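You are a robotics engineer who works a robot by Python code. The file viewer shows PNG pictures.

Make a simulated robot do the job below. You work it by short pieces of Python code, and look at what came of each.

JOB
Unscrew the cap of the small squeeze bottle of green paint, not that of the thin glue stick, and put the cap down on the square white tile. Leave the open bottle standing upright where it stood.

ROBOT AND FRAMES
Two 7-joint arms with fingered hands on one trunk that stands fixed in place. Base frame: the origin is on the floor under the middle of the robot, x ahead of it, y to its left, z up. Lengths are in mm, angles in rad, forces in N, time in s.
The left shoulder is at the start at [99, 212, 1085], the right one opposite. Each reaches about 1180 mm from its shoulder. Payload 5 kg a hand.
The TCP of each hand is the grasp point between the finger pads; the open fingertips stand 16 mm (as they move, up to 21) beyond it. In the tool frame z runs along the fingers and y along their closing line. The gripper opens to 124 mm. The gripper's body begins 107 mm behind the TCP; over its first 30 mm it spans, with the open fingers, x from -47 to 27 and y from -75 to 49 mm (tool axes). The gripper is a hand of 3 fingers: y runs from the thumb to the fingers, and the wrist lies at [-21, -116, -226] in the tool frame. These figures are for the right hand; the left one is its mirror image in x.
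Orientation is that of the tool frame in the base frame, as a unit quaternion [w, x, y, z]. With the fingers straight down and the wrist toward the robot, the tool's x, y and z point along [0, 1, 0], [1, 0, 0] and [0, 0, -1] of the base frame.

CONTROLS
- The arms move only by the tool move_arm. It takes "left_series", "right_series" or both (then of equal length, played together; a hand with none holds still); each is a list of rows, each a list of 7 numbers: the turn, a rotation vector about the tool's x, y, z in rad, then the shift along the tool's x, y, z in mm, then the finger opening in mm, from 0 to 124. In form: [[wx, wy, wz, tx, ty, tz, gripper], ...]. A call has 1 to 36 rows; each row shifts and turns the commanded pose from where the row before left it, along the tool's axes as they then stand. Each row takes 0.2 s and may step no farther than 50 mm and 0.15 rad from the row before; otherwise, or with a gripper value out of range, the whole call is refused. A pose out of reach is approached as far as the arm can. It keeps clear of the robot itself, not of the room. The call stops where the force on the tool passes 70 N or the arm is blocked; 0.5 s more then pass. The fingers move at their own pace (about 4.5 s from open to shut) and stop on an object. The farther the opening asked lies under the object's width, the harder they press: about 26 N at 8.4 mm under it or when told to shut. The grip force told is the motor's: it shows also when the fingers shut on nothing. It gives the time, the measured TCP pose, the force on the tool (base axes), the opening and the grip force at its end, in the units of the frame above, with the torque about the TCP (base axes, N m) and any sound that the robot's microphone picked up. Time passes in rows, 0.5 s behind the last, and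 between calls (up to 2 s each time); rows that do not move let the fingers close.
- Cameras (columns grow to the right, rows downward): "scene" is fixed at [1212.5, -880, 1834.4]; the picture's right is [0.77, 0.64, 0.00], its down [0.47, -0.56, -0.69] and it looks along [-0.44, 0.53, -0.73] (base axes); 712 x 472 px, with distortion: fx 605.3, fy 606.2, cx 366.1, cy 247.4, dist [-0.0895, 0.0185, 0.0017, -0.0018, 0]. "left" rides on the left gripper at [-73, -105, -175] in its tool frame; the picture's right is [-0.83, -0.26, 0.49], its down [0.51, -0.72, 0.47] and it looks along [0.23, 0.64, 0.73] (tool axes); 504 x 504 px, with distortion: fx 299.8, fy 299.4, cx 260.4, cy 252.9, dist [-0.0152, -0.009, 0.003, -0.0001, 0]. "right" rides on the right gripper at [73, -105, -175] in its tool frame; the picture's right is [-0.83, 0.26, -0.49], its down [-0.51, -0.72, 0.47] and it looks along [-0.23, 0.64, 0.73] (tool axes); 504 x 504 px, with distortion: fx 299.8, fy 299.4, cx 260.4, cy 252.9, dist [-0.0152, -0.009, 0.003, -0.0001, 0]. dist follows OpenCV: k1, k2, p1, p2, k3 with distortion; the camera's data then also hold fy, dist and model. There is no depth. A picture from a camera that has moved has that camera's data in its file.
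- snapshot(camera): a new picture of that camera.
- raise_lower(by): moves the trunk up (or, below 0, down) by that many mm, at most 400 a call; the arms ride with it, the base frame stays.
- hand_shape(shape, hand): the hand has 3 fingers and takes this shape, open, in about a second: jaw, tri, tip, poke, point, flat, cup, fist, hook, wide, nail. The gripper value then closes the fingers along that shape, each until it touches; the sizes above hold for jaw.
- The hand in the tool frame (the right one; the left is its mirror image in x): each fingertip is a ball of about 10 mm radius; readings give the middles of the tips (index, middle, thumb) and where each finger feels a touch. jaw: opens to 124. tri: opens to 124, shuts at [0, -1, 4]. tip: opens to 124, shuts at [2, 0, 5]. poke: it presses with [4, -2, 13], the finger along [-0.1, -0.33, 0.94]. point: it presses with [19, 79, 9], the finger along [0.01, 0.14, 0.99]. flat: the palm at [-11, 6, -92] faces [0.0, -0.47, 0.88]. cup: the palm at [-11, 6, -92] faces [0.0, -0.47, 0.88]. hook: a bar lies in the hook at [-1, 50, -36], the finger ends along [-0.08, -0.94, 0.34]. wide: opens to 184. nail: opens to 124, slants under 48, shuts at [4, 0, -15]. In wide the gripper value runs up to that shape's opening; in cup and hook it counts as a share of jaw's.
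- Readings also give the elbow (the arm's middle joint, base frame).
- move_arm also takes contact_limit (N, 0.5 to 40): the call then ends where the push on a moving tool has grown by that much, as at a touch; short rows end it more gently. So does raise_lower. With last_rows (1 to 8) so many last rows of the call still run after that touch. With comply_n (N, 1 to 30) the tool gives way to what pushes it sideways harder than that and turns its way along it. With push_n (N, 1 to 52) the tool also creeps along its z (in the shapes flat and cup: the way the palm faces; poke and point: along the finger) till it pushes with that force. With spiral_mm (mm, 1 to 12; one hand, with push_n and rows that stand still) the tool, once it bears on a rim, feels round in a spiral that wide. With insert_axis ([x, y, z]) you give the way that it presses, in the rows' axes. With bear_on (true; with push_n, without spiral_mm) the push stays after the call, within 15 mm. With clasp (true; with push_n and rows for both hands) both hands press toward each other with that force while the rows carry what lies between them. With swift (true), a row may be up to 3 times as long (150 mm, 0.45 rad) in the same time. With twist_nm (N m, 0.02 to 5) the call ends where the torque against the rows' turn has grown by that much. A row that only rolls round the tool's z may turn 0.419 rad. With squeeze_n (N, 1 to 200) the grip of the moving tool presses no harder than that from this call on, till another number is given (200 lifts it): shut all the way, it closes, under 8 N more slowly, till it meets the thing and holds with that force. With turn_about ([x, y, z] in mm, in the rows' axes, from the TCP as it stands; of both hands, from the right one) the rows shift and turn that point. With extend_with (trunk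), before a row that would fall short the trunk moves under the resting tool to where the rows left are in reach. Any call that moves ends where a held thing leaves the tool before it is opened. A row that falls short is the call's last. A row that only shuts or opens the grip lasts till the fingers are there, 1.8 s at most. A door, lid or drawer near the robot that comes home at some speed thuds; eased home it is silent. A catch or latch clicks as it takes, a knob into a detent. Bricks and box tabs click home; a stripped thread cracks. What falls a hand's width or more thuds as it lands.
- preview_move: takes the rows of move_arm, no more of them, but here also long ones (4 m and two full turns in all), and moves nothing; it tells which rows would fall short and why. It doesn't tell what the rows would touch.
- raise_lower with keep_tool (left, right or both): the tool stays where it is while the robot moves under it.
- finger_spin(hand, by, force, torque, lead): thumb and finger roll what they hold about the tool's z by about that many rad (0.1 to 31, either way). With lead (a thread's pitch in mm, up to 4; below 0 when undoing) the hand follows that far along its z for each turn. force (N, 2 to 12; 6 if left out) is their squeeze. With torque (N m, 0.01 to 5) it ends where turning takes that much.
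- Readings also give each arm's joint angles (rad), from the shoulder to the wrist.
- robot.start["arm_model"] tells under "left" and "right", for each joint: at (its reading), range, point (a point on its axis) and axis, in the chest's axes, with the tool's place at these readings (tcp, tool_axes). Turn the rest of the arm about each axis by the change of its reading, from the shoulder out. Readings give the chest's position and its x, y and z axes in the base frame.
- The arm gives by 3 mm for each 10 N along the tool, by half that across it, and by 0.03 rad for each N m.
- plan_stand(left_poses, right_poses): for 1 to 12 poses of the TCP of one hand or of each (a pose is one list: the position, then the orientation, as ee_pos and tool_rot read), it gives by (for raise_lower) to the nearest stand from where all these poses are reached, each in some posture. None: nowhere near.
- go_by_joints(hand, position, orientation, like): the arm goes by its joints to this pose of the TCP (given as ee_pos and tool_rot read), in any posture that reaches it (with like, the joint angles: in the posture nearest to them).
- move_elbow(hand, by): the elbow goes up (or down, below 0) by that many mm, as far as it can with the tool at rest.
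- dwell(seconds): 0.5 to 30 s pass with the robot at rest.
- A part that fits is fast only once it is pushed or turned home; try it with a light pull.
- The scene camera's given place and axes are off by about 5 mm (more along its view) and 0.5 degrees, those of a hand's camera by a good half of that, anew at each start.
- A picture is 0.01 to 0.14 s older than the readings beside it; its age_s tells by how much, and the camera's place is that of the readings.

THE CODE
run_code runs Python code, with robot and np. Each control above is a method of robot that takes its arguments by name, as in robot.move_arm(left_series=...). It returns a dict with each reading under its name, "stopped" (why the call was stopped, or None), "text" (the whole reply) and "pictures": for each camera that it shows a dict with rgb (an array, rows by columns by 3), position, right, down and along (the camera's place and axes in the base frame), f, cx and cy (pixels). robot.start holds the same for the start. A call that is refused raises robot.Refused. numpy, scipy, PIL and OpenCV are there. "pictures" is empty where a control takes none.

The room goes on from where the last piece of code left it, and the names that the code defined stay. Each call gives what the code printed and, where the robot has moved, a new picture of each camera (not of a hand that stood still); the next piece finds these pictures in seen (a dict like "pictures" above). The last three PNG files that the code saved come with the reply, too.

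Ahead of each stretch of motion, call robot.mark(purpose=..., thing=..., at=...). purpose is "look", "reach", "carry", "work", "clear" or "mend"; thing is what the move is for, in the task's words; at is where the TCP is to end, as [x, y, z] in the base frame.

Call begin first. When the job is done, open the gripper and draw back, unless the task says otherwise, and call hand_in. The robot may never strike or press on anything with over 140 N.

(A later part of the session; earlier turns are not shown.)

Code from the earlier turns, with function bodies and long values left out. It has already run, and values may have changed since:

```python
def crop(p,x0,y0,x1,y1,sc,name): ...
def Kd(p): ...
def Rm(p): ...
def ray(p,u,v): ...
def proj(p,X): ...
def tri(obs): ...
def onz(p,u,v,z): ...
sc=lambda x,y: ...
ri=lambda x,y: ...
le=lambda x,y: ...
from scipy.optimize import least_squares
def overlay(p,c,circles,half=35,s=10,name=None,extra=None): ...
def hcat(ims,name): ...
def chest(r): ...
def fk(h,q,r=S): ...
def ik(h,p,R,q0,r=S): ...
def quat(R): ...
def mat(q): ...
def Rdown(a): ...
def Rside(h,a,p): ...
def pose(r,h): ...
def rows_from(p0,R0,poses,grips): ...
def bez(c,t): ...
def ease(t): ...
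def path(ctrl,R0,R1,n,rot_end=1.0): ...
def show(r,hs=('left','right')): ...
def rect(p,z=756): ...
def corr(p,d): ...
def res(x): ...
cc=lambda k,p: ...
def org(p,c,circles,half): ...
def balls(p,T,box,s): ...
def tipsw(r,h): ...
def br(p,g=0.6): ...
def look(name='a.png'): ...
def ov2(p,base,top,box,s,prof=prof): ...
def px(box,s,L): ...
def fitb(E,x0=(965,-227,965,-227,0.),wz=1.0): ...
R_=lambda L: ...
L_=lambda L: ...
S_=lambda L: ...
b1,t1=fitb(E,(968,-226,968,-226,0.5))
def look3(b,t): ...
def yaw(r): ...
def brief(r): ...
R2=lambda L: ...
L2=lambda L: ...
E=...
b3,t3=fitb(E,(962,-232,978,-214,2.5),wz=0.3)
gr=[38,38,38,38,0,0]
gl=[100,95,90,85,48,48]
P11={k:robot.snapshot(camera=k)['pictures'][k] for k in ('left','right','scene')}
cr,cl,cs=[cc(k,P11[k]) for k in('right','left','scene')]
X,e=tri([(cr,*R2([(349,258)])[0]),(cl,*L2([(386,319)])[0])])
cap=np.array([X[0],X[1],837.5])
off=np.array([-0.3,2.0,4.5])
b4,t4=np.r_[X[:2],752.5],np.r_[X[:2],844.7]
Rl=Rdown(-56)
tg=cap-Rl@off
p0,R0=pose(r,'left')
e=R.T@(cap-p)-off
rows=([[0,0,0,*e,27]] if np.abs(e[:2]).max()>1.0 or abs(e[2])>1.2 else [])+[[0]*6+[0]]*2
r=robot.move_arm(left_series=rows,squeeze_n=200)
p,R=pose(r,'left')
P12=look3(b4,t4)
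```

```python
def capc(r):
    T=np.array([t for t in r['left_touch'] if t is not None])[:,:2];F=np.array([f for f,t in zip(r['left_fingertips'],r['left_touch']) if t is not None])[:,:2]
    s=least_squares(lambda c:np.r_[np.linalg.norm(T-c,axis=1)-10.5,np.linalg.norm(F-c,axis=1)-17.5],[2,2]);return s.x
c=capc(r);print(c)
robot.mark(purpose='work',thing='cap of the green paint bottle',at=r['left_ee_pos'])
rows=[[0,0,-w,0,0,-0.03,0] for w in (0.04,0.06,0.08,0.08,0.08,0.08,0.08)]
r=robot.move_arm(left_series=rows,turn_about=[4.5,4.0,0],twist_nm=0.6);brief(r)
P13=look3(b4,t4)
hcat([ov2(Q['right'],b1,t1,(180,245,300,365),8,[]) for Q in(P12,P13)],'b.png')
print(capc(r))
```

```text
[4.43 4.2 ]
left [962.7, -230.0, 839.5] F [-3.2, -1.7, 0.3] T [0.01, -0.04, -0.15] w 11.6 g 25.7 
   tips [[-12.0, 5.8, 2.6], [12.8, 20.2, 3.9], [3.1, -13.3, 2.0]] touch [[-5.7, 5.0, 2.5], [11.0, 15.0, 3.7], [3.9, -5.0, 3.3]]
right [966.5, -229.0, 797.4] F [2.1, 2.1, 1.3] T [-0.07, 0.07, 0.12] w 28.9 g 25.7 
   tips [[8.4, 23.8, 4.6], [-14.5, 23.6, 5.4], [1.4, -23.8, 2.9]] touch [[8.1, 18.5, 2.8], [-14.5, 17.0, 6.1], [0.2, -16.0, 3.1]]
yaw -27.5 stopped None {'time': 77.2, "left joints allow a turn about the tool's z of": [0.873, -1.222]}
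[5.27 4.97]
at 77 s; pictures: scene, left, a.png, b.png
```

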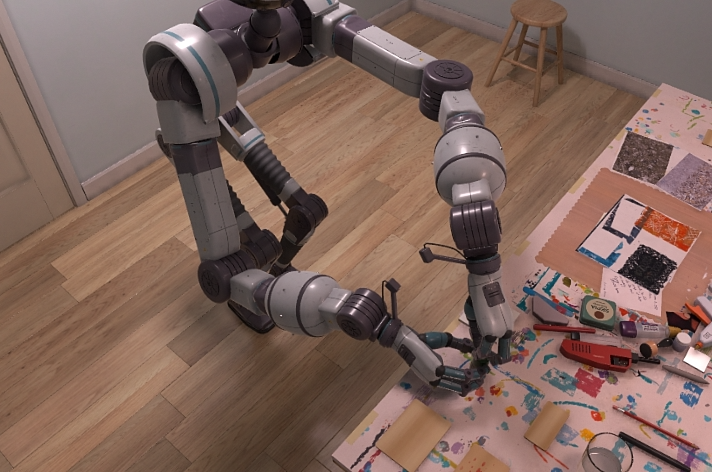

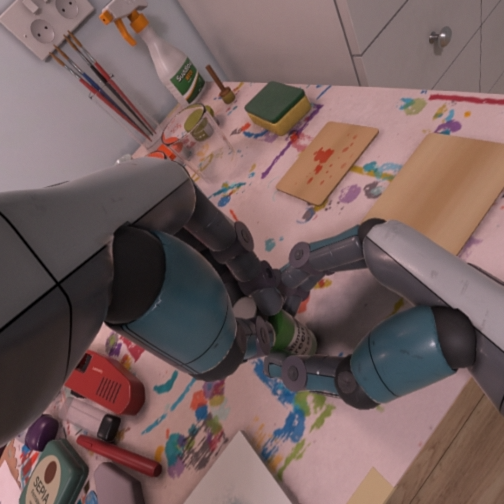

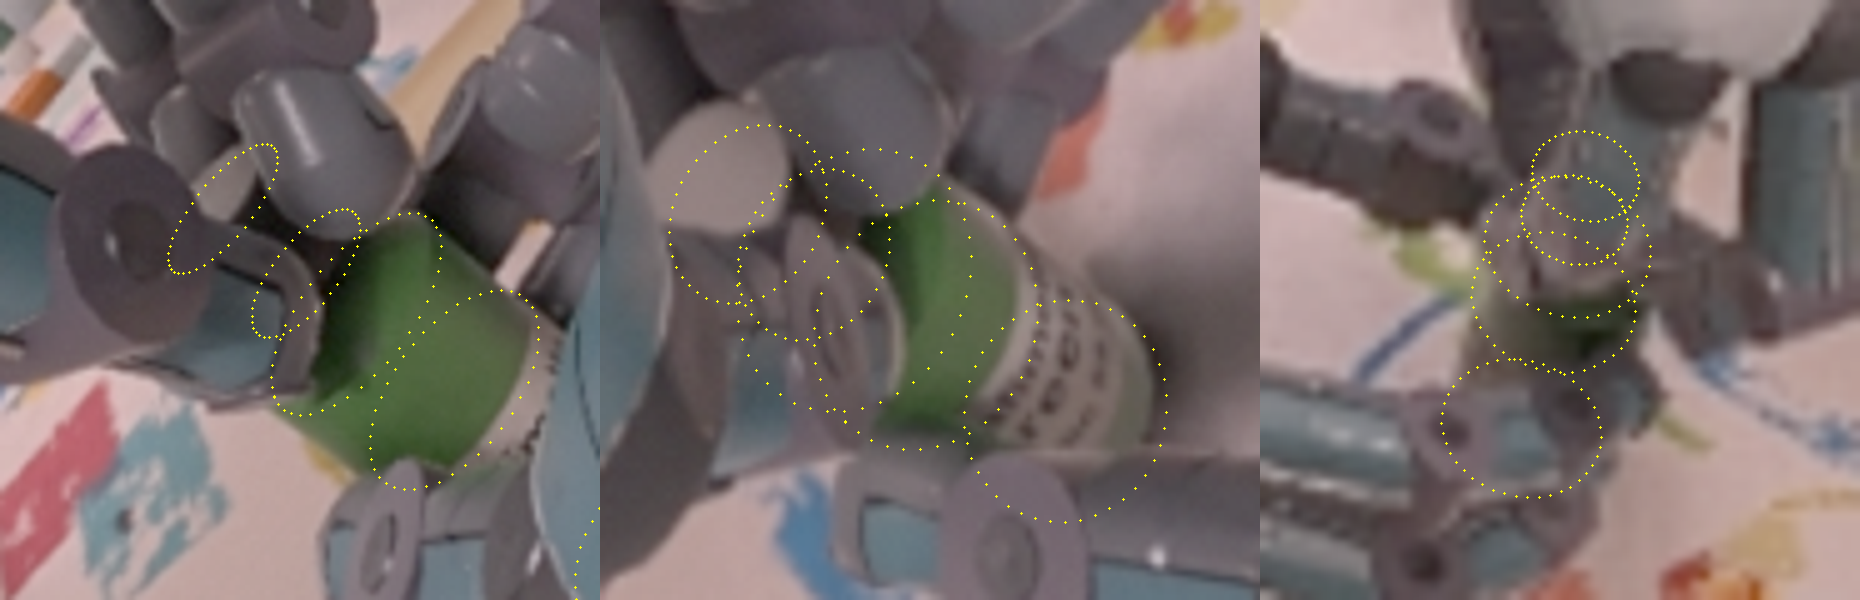

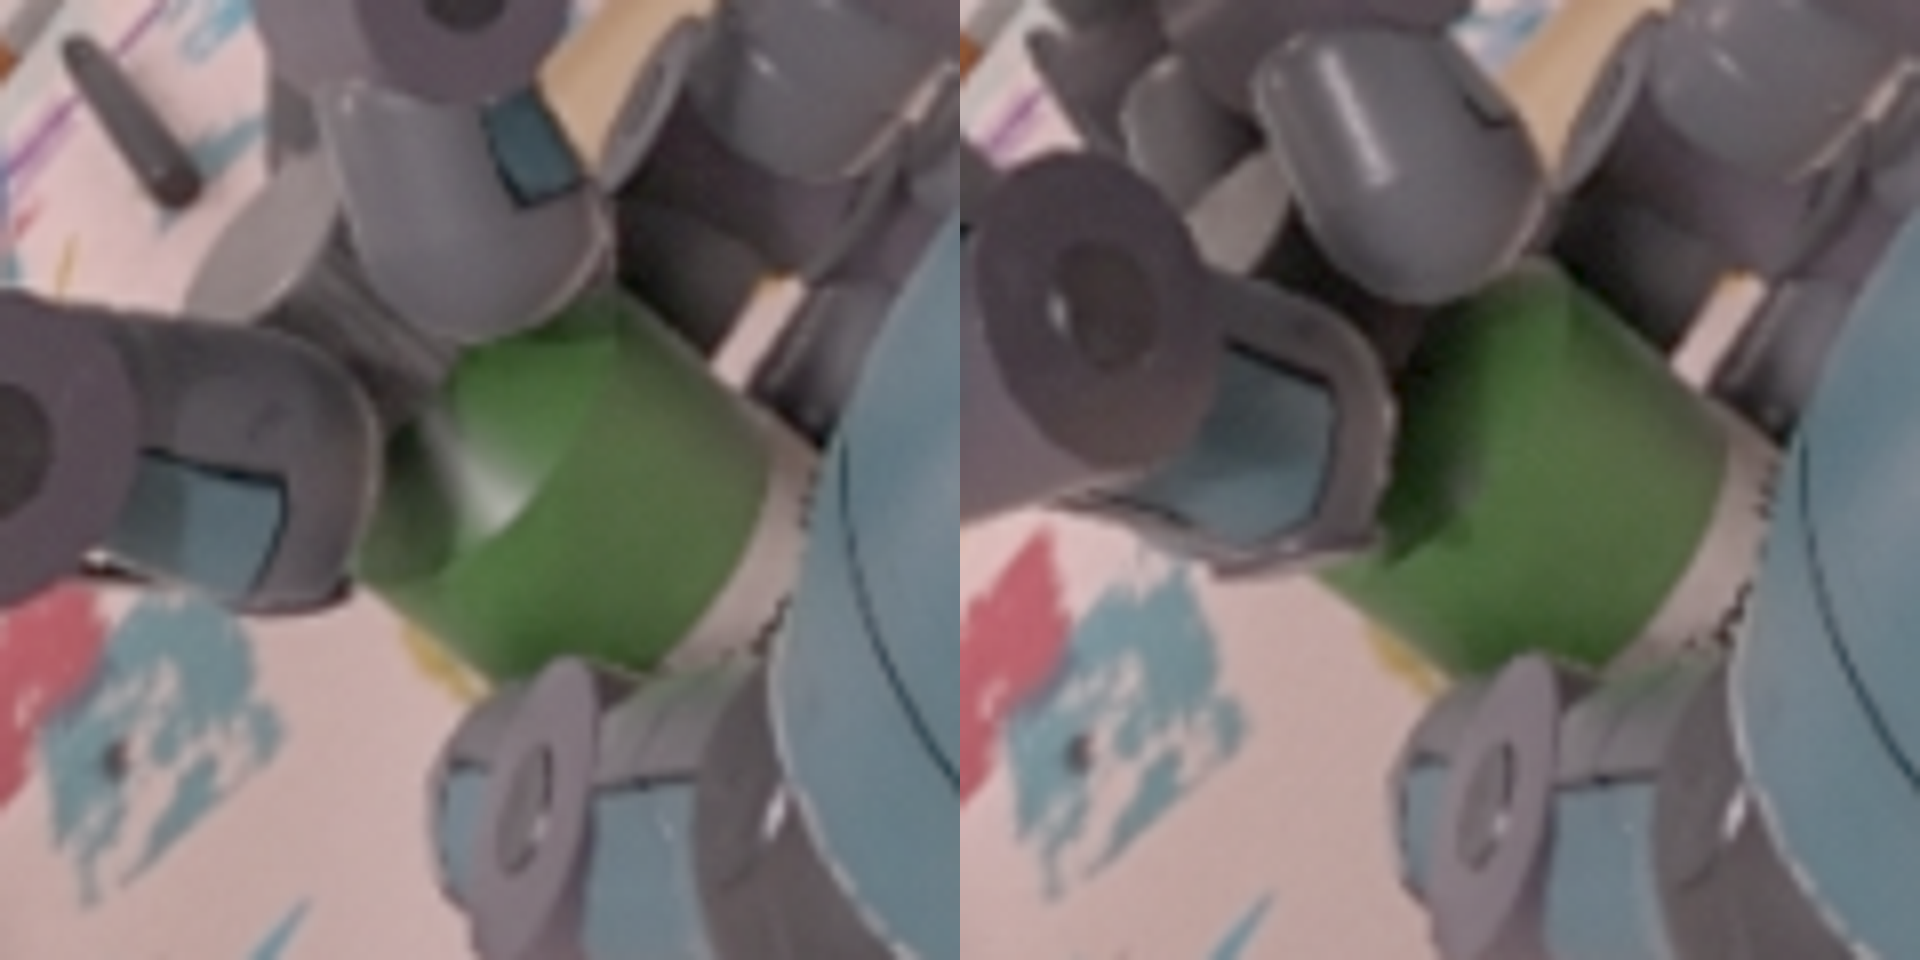

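```python
rows=[[0,0,-w,0,0,-0.04,0] for w in (0.06,0.09,0.1,0.1,0.09,0.06)]
r=robot.move_arm(left_series=rows,turn_about=[4.8,4.8,0],twist_nm=0.6);brief(r)
P14=look3(b4,t4)
hcat([ov2(Q['right'],b1,t1,(180,245,300,365),8,[]) for Q in(P13,P14)],'b.png')
print(capc(r))
```

```text
left [966.1, -233.3, 840.1] F [0.0, -1.8, 0.6] T [-0.05, 0.03, -0.03] w 11.0 g 18.7 
   tips [[-11.4, 6.7, 3.8], [13.2, 20.3, 3.7], [-3.4, -12.0, 2.4]] touch [[-4.5, 5.4, 2.7], [9.7, 14.2, 4.5], [0.4, -4.1, 1.9]]
right [966.3, -229.2, 797.0] F [0.8, 1.3, -0.2] T [-0.07, 0.04, 0.03] w 28.8 g 25.9 
   tips [[9.7, 24.0, 5.2], [-14.5, 23.6, 5.4], [1.4, -23.8, 2.9]] touch [[7.6, 18.8, 2.9], [-15.2, 16.9, 6.5], [1.0, -16.3, 3.4]]
yaw 1.3 stopped None {'time': 78.9, "left joints allow a turn about the tool's z of": [1.222, -0.698]}
[5.9  4.13]
at 79 s; pictures: scene, left, a.png, b.png
```

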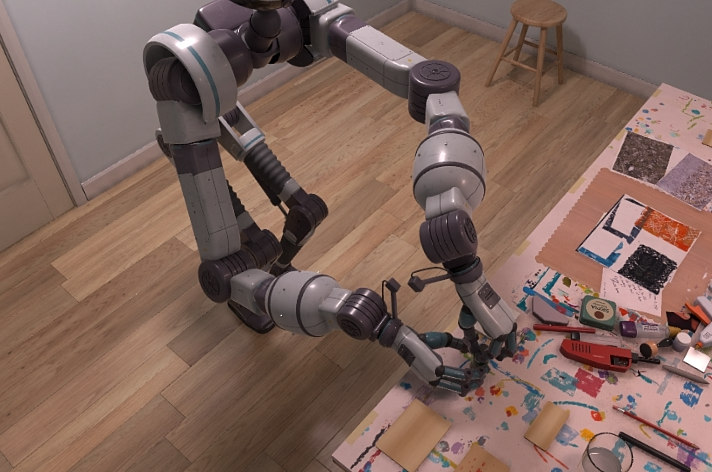

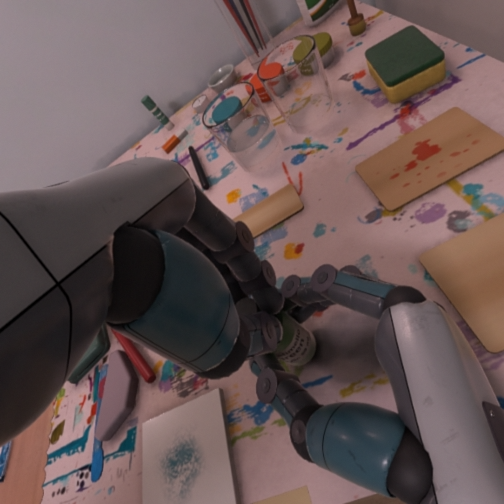

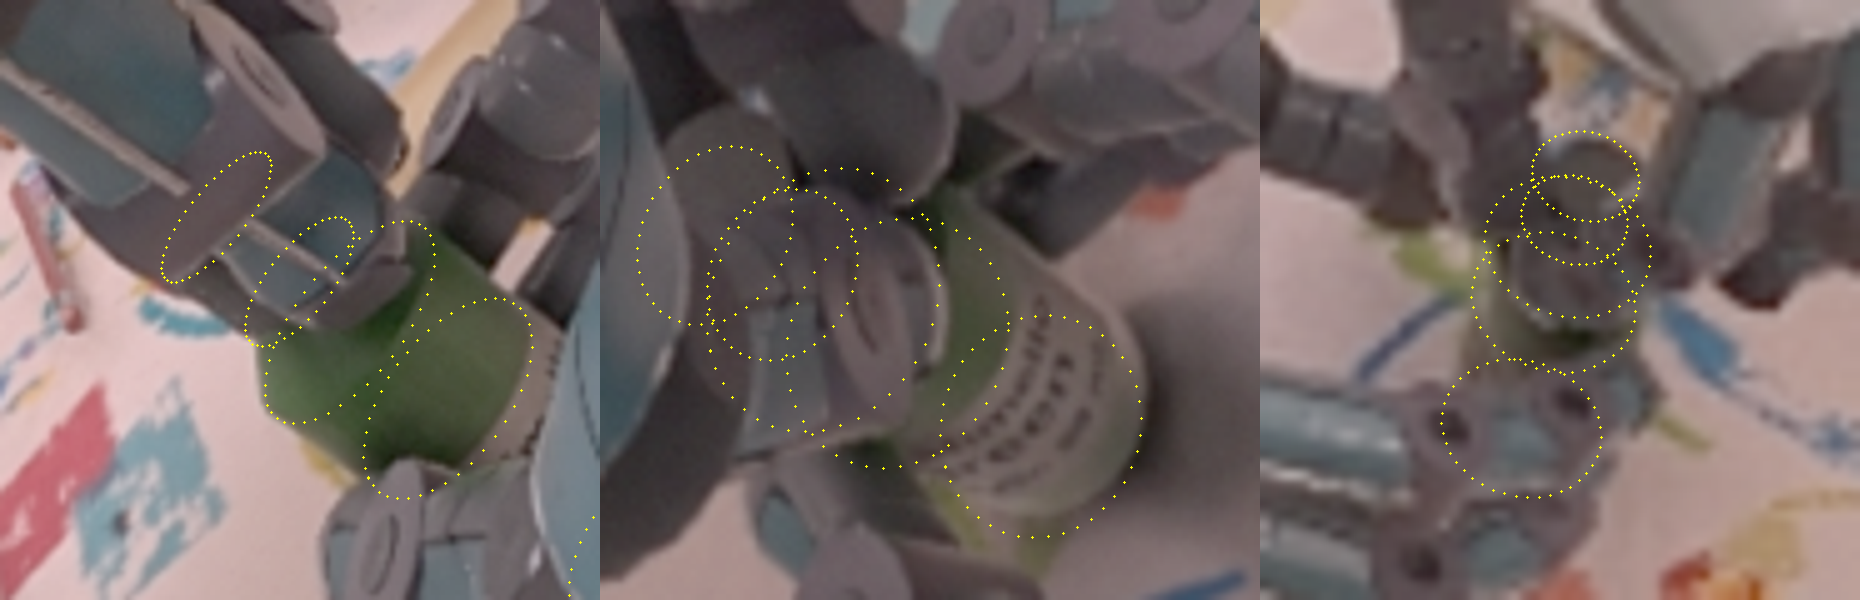

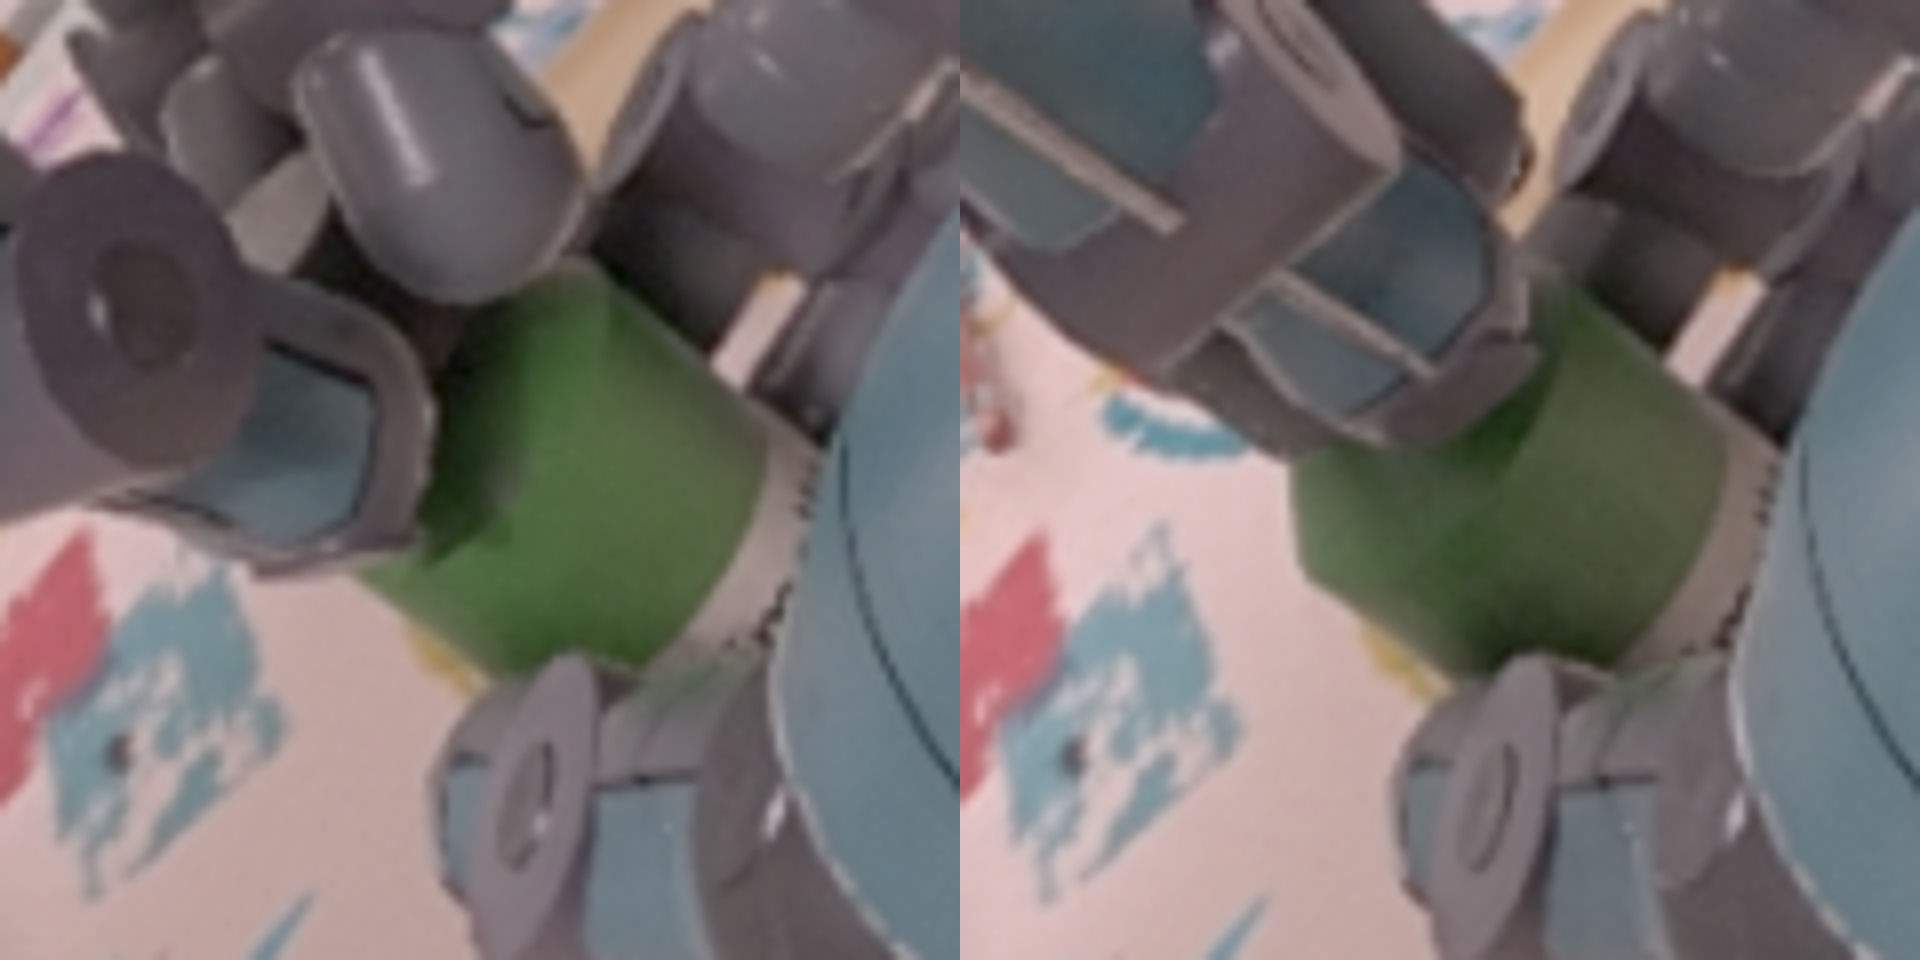

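```python
rows=[[0,0,-w,0,0,-0.08,0] for w in (0.08,0.12,0.13,0.12,0.07)]
r=robot.move_arm(left_series=rows,turn_about=[5.3,4.3,0],twist_nm=0.5,squeeze_n=11);brief(r)
def capw(r):
    p,R=pose(r,'left');return p+R@np.r_[capc(r),3.]
cw=capw(r);print('cap',capc(r),cw)
off=np.array([0.,2.5,4.0])
def orbit(c,o0,o1,a0,a1,n,dz=0):
    out=[]
    for i in range(1,n+1):
        s=0.6*i/n+0.4*(3*(i/n)**2-2*(i/n)**3);R=Rdown(a0+(a1-a0)*s);out.append((c+[0,0,dz*s]-R@(o0+(o1-o0)*s),R))
    return out
def windback(r,c,a1=-64):
    p0,R0=pose(r,'left');a0=yaw(r);n=int(np.ceil(np.radians(a0-a1)*1.2/0.147))
    ps=orbit(c,Rdown(a0).T@(c-p0),off,a0,a1,n)
    rows=[[0]*6+[31]]+rows_from(p0,Rdown(a0),ps,31)
    pv=robot.preview_move(left_series=rows)['text'];assert pv.startswith('every'),pv
    return robot.move_arm(left_series=rows)
cap=np.r_[cw[:2],838.5]
r=windback(r,cap);brief(r)
p,R=pose(r,'left');print('err',R.T@(cap-p)-off)
P15=look3(b4,t4)
hcat([ov2(Q['right'],b1,t1,(180,245,300,365),8,[]) for Q in(P11,P15)],'b.png')
```

```text
left [968.1, -234.2, 840.7] F [0.4, -0.1, 0.2] T [-0.04, -0.01, -0.03] w 12.1 g 7.7 
   tips [[-12.4, 9.1, 3.8], [11.6, 19.9, 4.4], [-1.6, -14.3, 2.2]] touch [[-4.2, 7.7, 4.1], [9.5, 14.4, 4.2], [2.2, -6.3, 1.4]]
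right [966.2, -229.7, 798.3] F [-1.0, 1.5, -0.6] T [-0.07, 0.01, -0.01] w 28.8 g 26.0 
   tips [[9.7, 24.0, 5.2], [-14.5, 23.6, 5.4], [-0.4, -23.6, 2.9]] touch [[8.3, 16.7, 1.9], [-14.4, 16.7, 6.4], [0.4, -16.9, 2.4]]
yaw 30.9 stopped None {'time': 80.4, "left joints allow a turn about the tool's z of": [1.745, -0.175]}
cap [4.86 3.61] [ 968.68 -228.18  837.69]
left [966.8, -226.9, 841.0] F [0.5, 0.0, 0.0] T [-0.03, -0.05, 0.01] w 30.1 g 0.1 
   tips [[-12.0, 24.9, 4.7], [12.1, 25.4, 4.9], [0.5, -27.4, 4.1]] touch None
right [966.4, -229.7, 798.3] F [1.1, -0.2, 0.2] T [-0.03, 0.01, 0.0] w 28.4 g 25.7 
   tips [[8.4, 23.2, 4.6], [-15.0, 23.0, 3.7], [1.8, -25.2, 2.5]] touch [[6.7, 17.5, 1.8], [-15.1, 16.0, 5.8], [0.8, -17.0, 3.1]]
yaw -64.2 stopped None {'time': 84.8, "left joints allow a turn about the tool's z of": [0.175, -1.745]}
err [ 1.14 -0.54 -1.5 ]
at 85 s; pictures: scene, left, a.png, b.png
```

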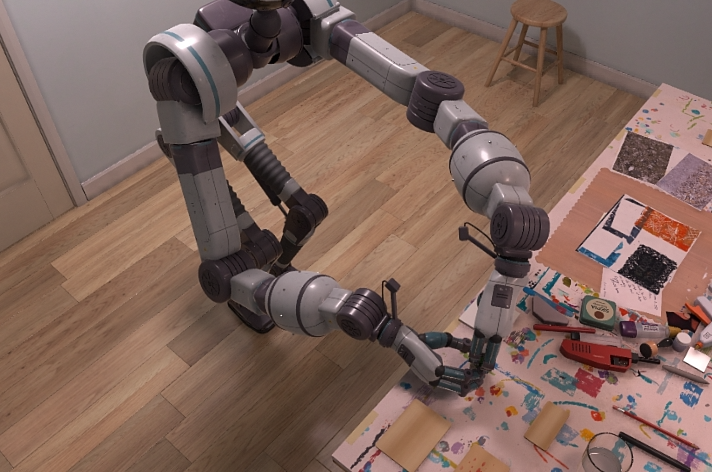

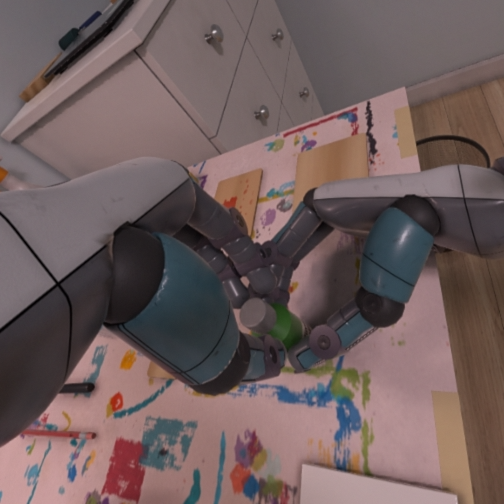

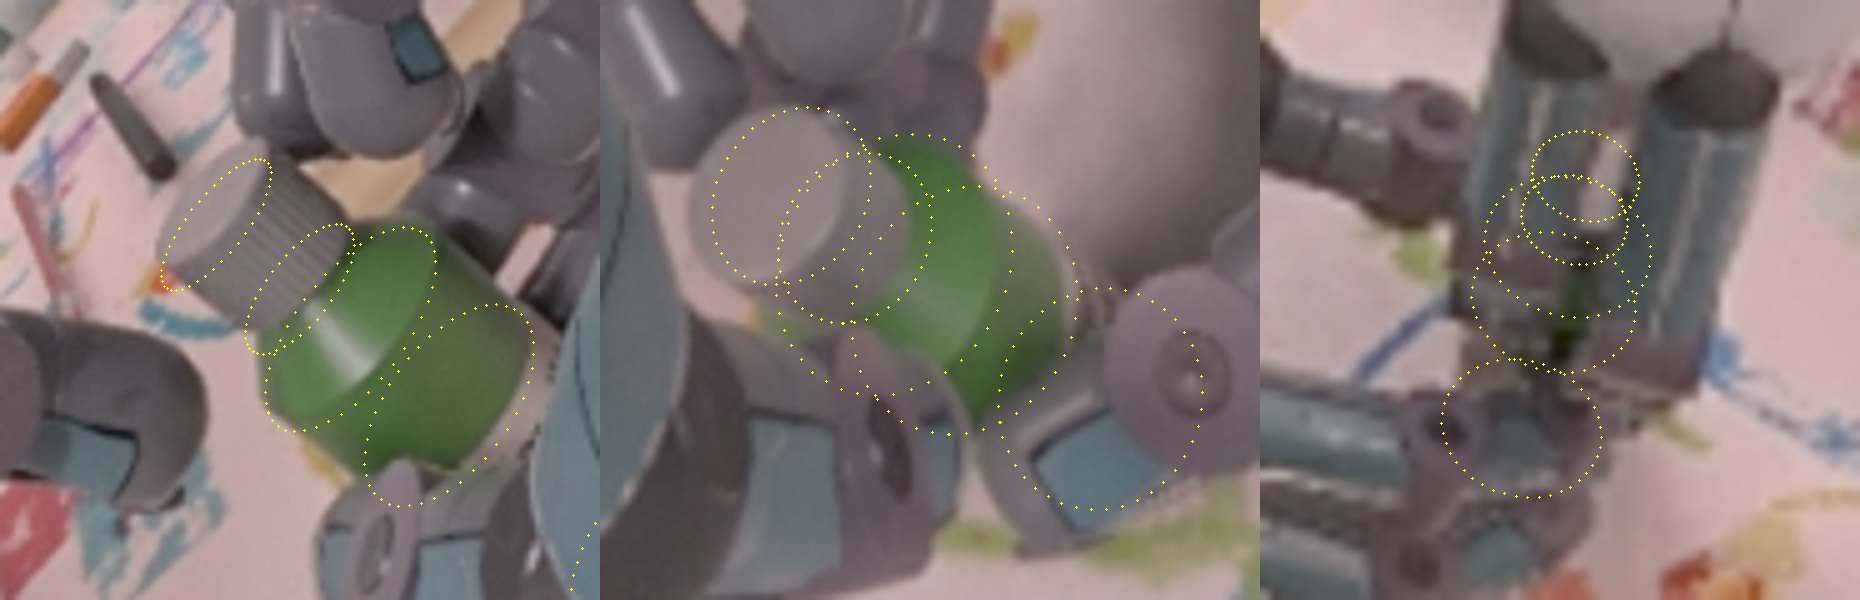

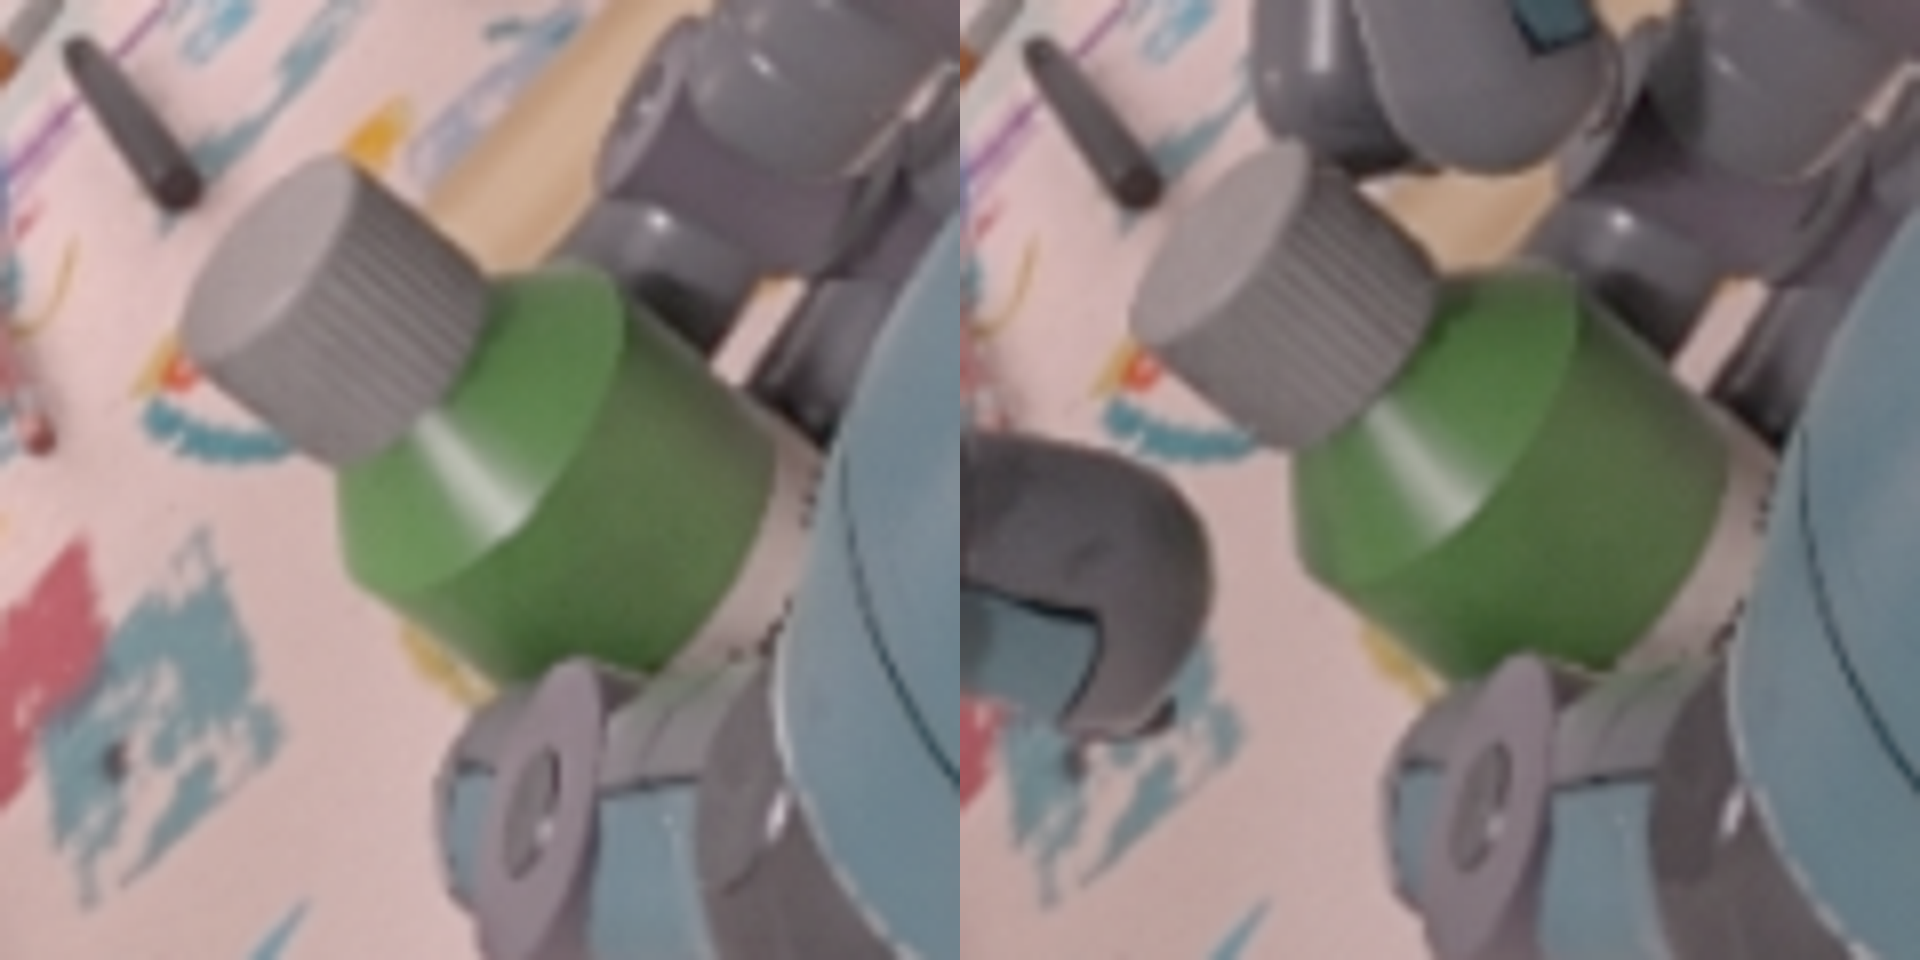

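```python
def grip(r,d=None):
    rows=([[0,0,0,*d,26]] if d is not None else [])+[[0]*6+[0]]
    return robot.move_arm(left_series=rows,squeeze_n=12)
def stroke(r,a1=31,extra=0.):
    c=capc(r);tot=np.radians(a1-yaw(r));n=int(np.ceil(tot*1.2/0.147));t=np.arange(n+1)/n;s=0.6*t+0.4*(3*t*t-2*t**3);w=np.diff(s)*tot
    ex=np.zeros(n);ex[-4:]=extra/4
    rows=[[0,0,-float(a),0,0,-float(a*3/6.283+e),0] for a,e in zip(w,ex)]+([[0]*7]*2 if extra else [])
    return robot.move_arm(left_series=rows,turn_about=[float(c[0]),float(c[1]),0],twist_nm=0.4)
r=grip(r,[0.3,0,-1.8]);brief(r);print('cap',capc(r),capw(r))
if sum(t is not None for t in r['left_touch'])==3:
    r=stroke(r);brief(r);print('cap',capc(r),capw(r))
P16=look3(b4,t4)
```

```text
left [967.5, -225.4, 844.2] F [-0.5, -0.2, -0.1] T [0.02, 0.02, -0.04] w 15.2 g 12.0 
   tips [[-11.7, 17.5, 3.3], [13.0, 16.1, 4.3], [-0.9, -15.8, 2.8]] touch [[-7.0, 11.0, 2.9], [7.7, 10.0, 3.5], [0.1, -7.7, 3.2]]
right [966.5, -230.0, 798.7] F [1.2, -0.9, 0.5] T [-0.01, 0.03, 0.01] w 28.4 g 26.5 
   tips [[8.4, 23.2, 4.6], [-16.5, 22.8, 3.5], [0.5, -24.5, 2.0]] touch [[7.9, 16.8, 2.8], [-14.5, 15.9, 6.0], [1.0, -16.3, 3.7]]
yaw -64.0 stopped None {'time': 86.7, "left joints allow a turn about the tool's z of": [0.175, -1.745]}
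cap [-0.13  3.02] [ 968.72 -228.16  841.2 ]
left [967.2, -229.6, 844.9] F [-1.7, 1.3, 0.3] T [0.04, 0.04, -0.02] w 13.4 g 11.7 
   tips [[-12.1, 15.6, 4.1], [12.9, 15.6, 4.6], [0.0, -15.5, 3.5]] touch [[-6.5, 11.5, 2.6], [8.3, 10.7, 4.9], [0.8, -7.8, 3.2]]
right [966.5, -229.9, 798.6] F [1.3, -0.5, 2.2] T [0.04, 0.05, 0.05] w 28.4 g 26.5 
   tips [[8.4, 23.2, 4.6], [-16.5, 22.8, 3.5], [-0.5, -23.4, 3.2]] touch [[8.3, 17.4, 2.3], [-15.4, 16.9, 6.2], [0.3, -16.7, 2.8]]
yaw 30.9 stopped None {'time': 89.9, "left joints allow a turn about the tool's z of": [1.745, -0.175]}
cap [0.44 2.94] [ 969.47 -227.71  841.88]
at 90 s; pictures: scene, left, a.png
```

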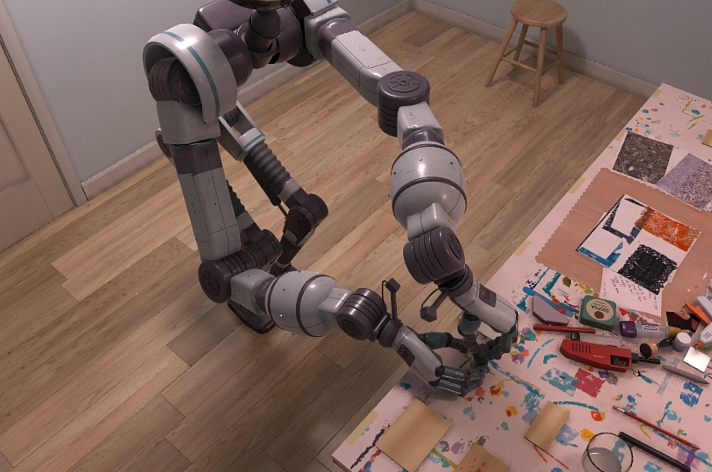

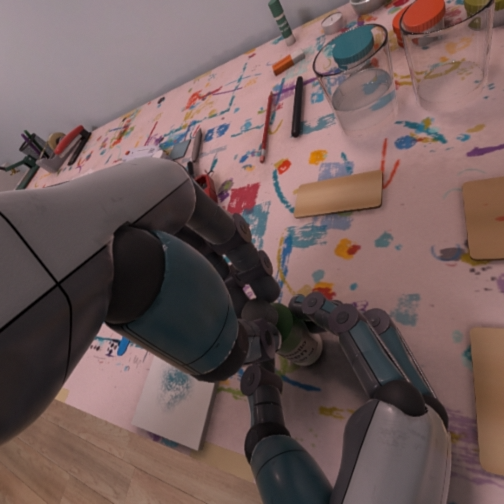

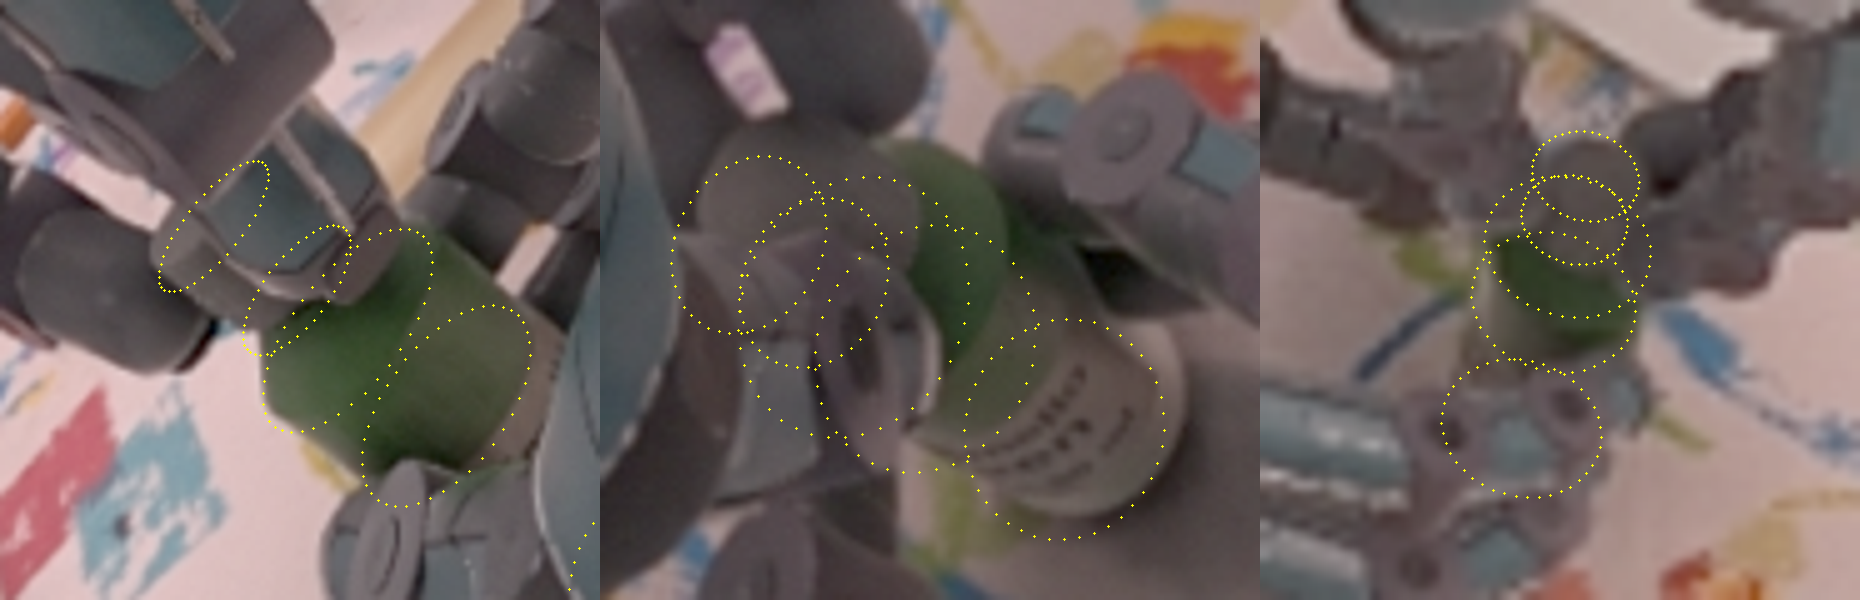

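```python
off=np.array([0.,3.0,3.5])
cap=np.r_[968.9,-228.,841.0]
robot.move_arm(right_series=[[0]*7],squeeze_n=17)
r=windback(r,cap,-66)
p,R=pose(r,'left');e=R.T@(cap-p)-off;print('err',e)
r=grip(r,e if np.abs(e).max()>2 else None);brief(r);print('cap',capc(r),capw(r))
if sum(t is not None for t in r['left_touch'])==3:
    r=stroke(r,33,extra=4.0);brief(r);print('cap',capc(r),capw(r))
P17=look3(b4,t4)
hcat([ov2(Q['right'],b1,t1,(170,235,290,355),8,[]) for Q in(P16,P17)],'b.png')
```

```text
err [ 1.93 -1.17  0.9 ]
left [966.4, -227.1, 844.9] F [0.31, -0.24, 0.01] T [-0.03, 0.03, 0.05] w 12.1 g 8.8 
   tips [[-12.9, 14.0, 4.9], [12.3, 15.9, 5.4], [0.0, -17.7, 3.5]] touch [[-7.0, 8.6, 3.8], [7.8, 10.4, 5.0], [-0.3, -8.8, 2.0]]
right [966.3, -229.9, 798.4] F [0.17, 0.0, 0.43] T [-0.03, 0.0, 0.03] w 28.8 g 17.1 
   tips [[8.8, 23.6, 5.1], [-14.7, 23.1, 4.1], [-0.5, -25.3, 3.7]] touch [[8.1, 17.1, 1.5], [-15.1, 15.8, 5.8], [1.0, -18.0, 4.2]]
yaw -66.1 stopped None {'time': 96.4, "left joints allow a turn about the tool's z of": [0.175, -1.92]}
cap [0.9  1.63] [ 967.88 -228.22  841.89]
left [967.6, -228.9, 849.0] F [0.82, -0.08, -4.62] T [0.02, 0.02, -0.01] w 10.8 g 12.1 
   tips [[-12.4, 13.4, 5.2], [13.1, 15.7, 4.9], [-0.3, -16.7, 4.3]] touch [[-6.2, 9.1, 4.1], [6.5, 10.2, 4.9], [1.1, -9.6, 2.4]]
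right [965.5, -230.5, 799.2] F [-0.26, 0.36, 3.88] T [0.01, -0.02, 0.0] w 28.7 g 17.2 
   tips [[8.8, 23.6, 5.1], [-14.7, 23.1, 4.1], [-0.1, -25.3, 3.8]] touch [[7.8, 17.1, 2.0], [-14.8, 15.9, 6.8], [1.1, -18.1, 4.3]]
yaw 33.0 stopped None {'time': 100.2, "left joints allow a turn about the tool's z of": [1.92, 0.0]}
cap [1.16 1.41] [ 968.15 -227.16  846.  ]
at 100 s; pictures: scene, left, a.png, b.png
```

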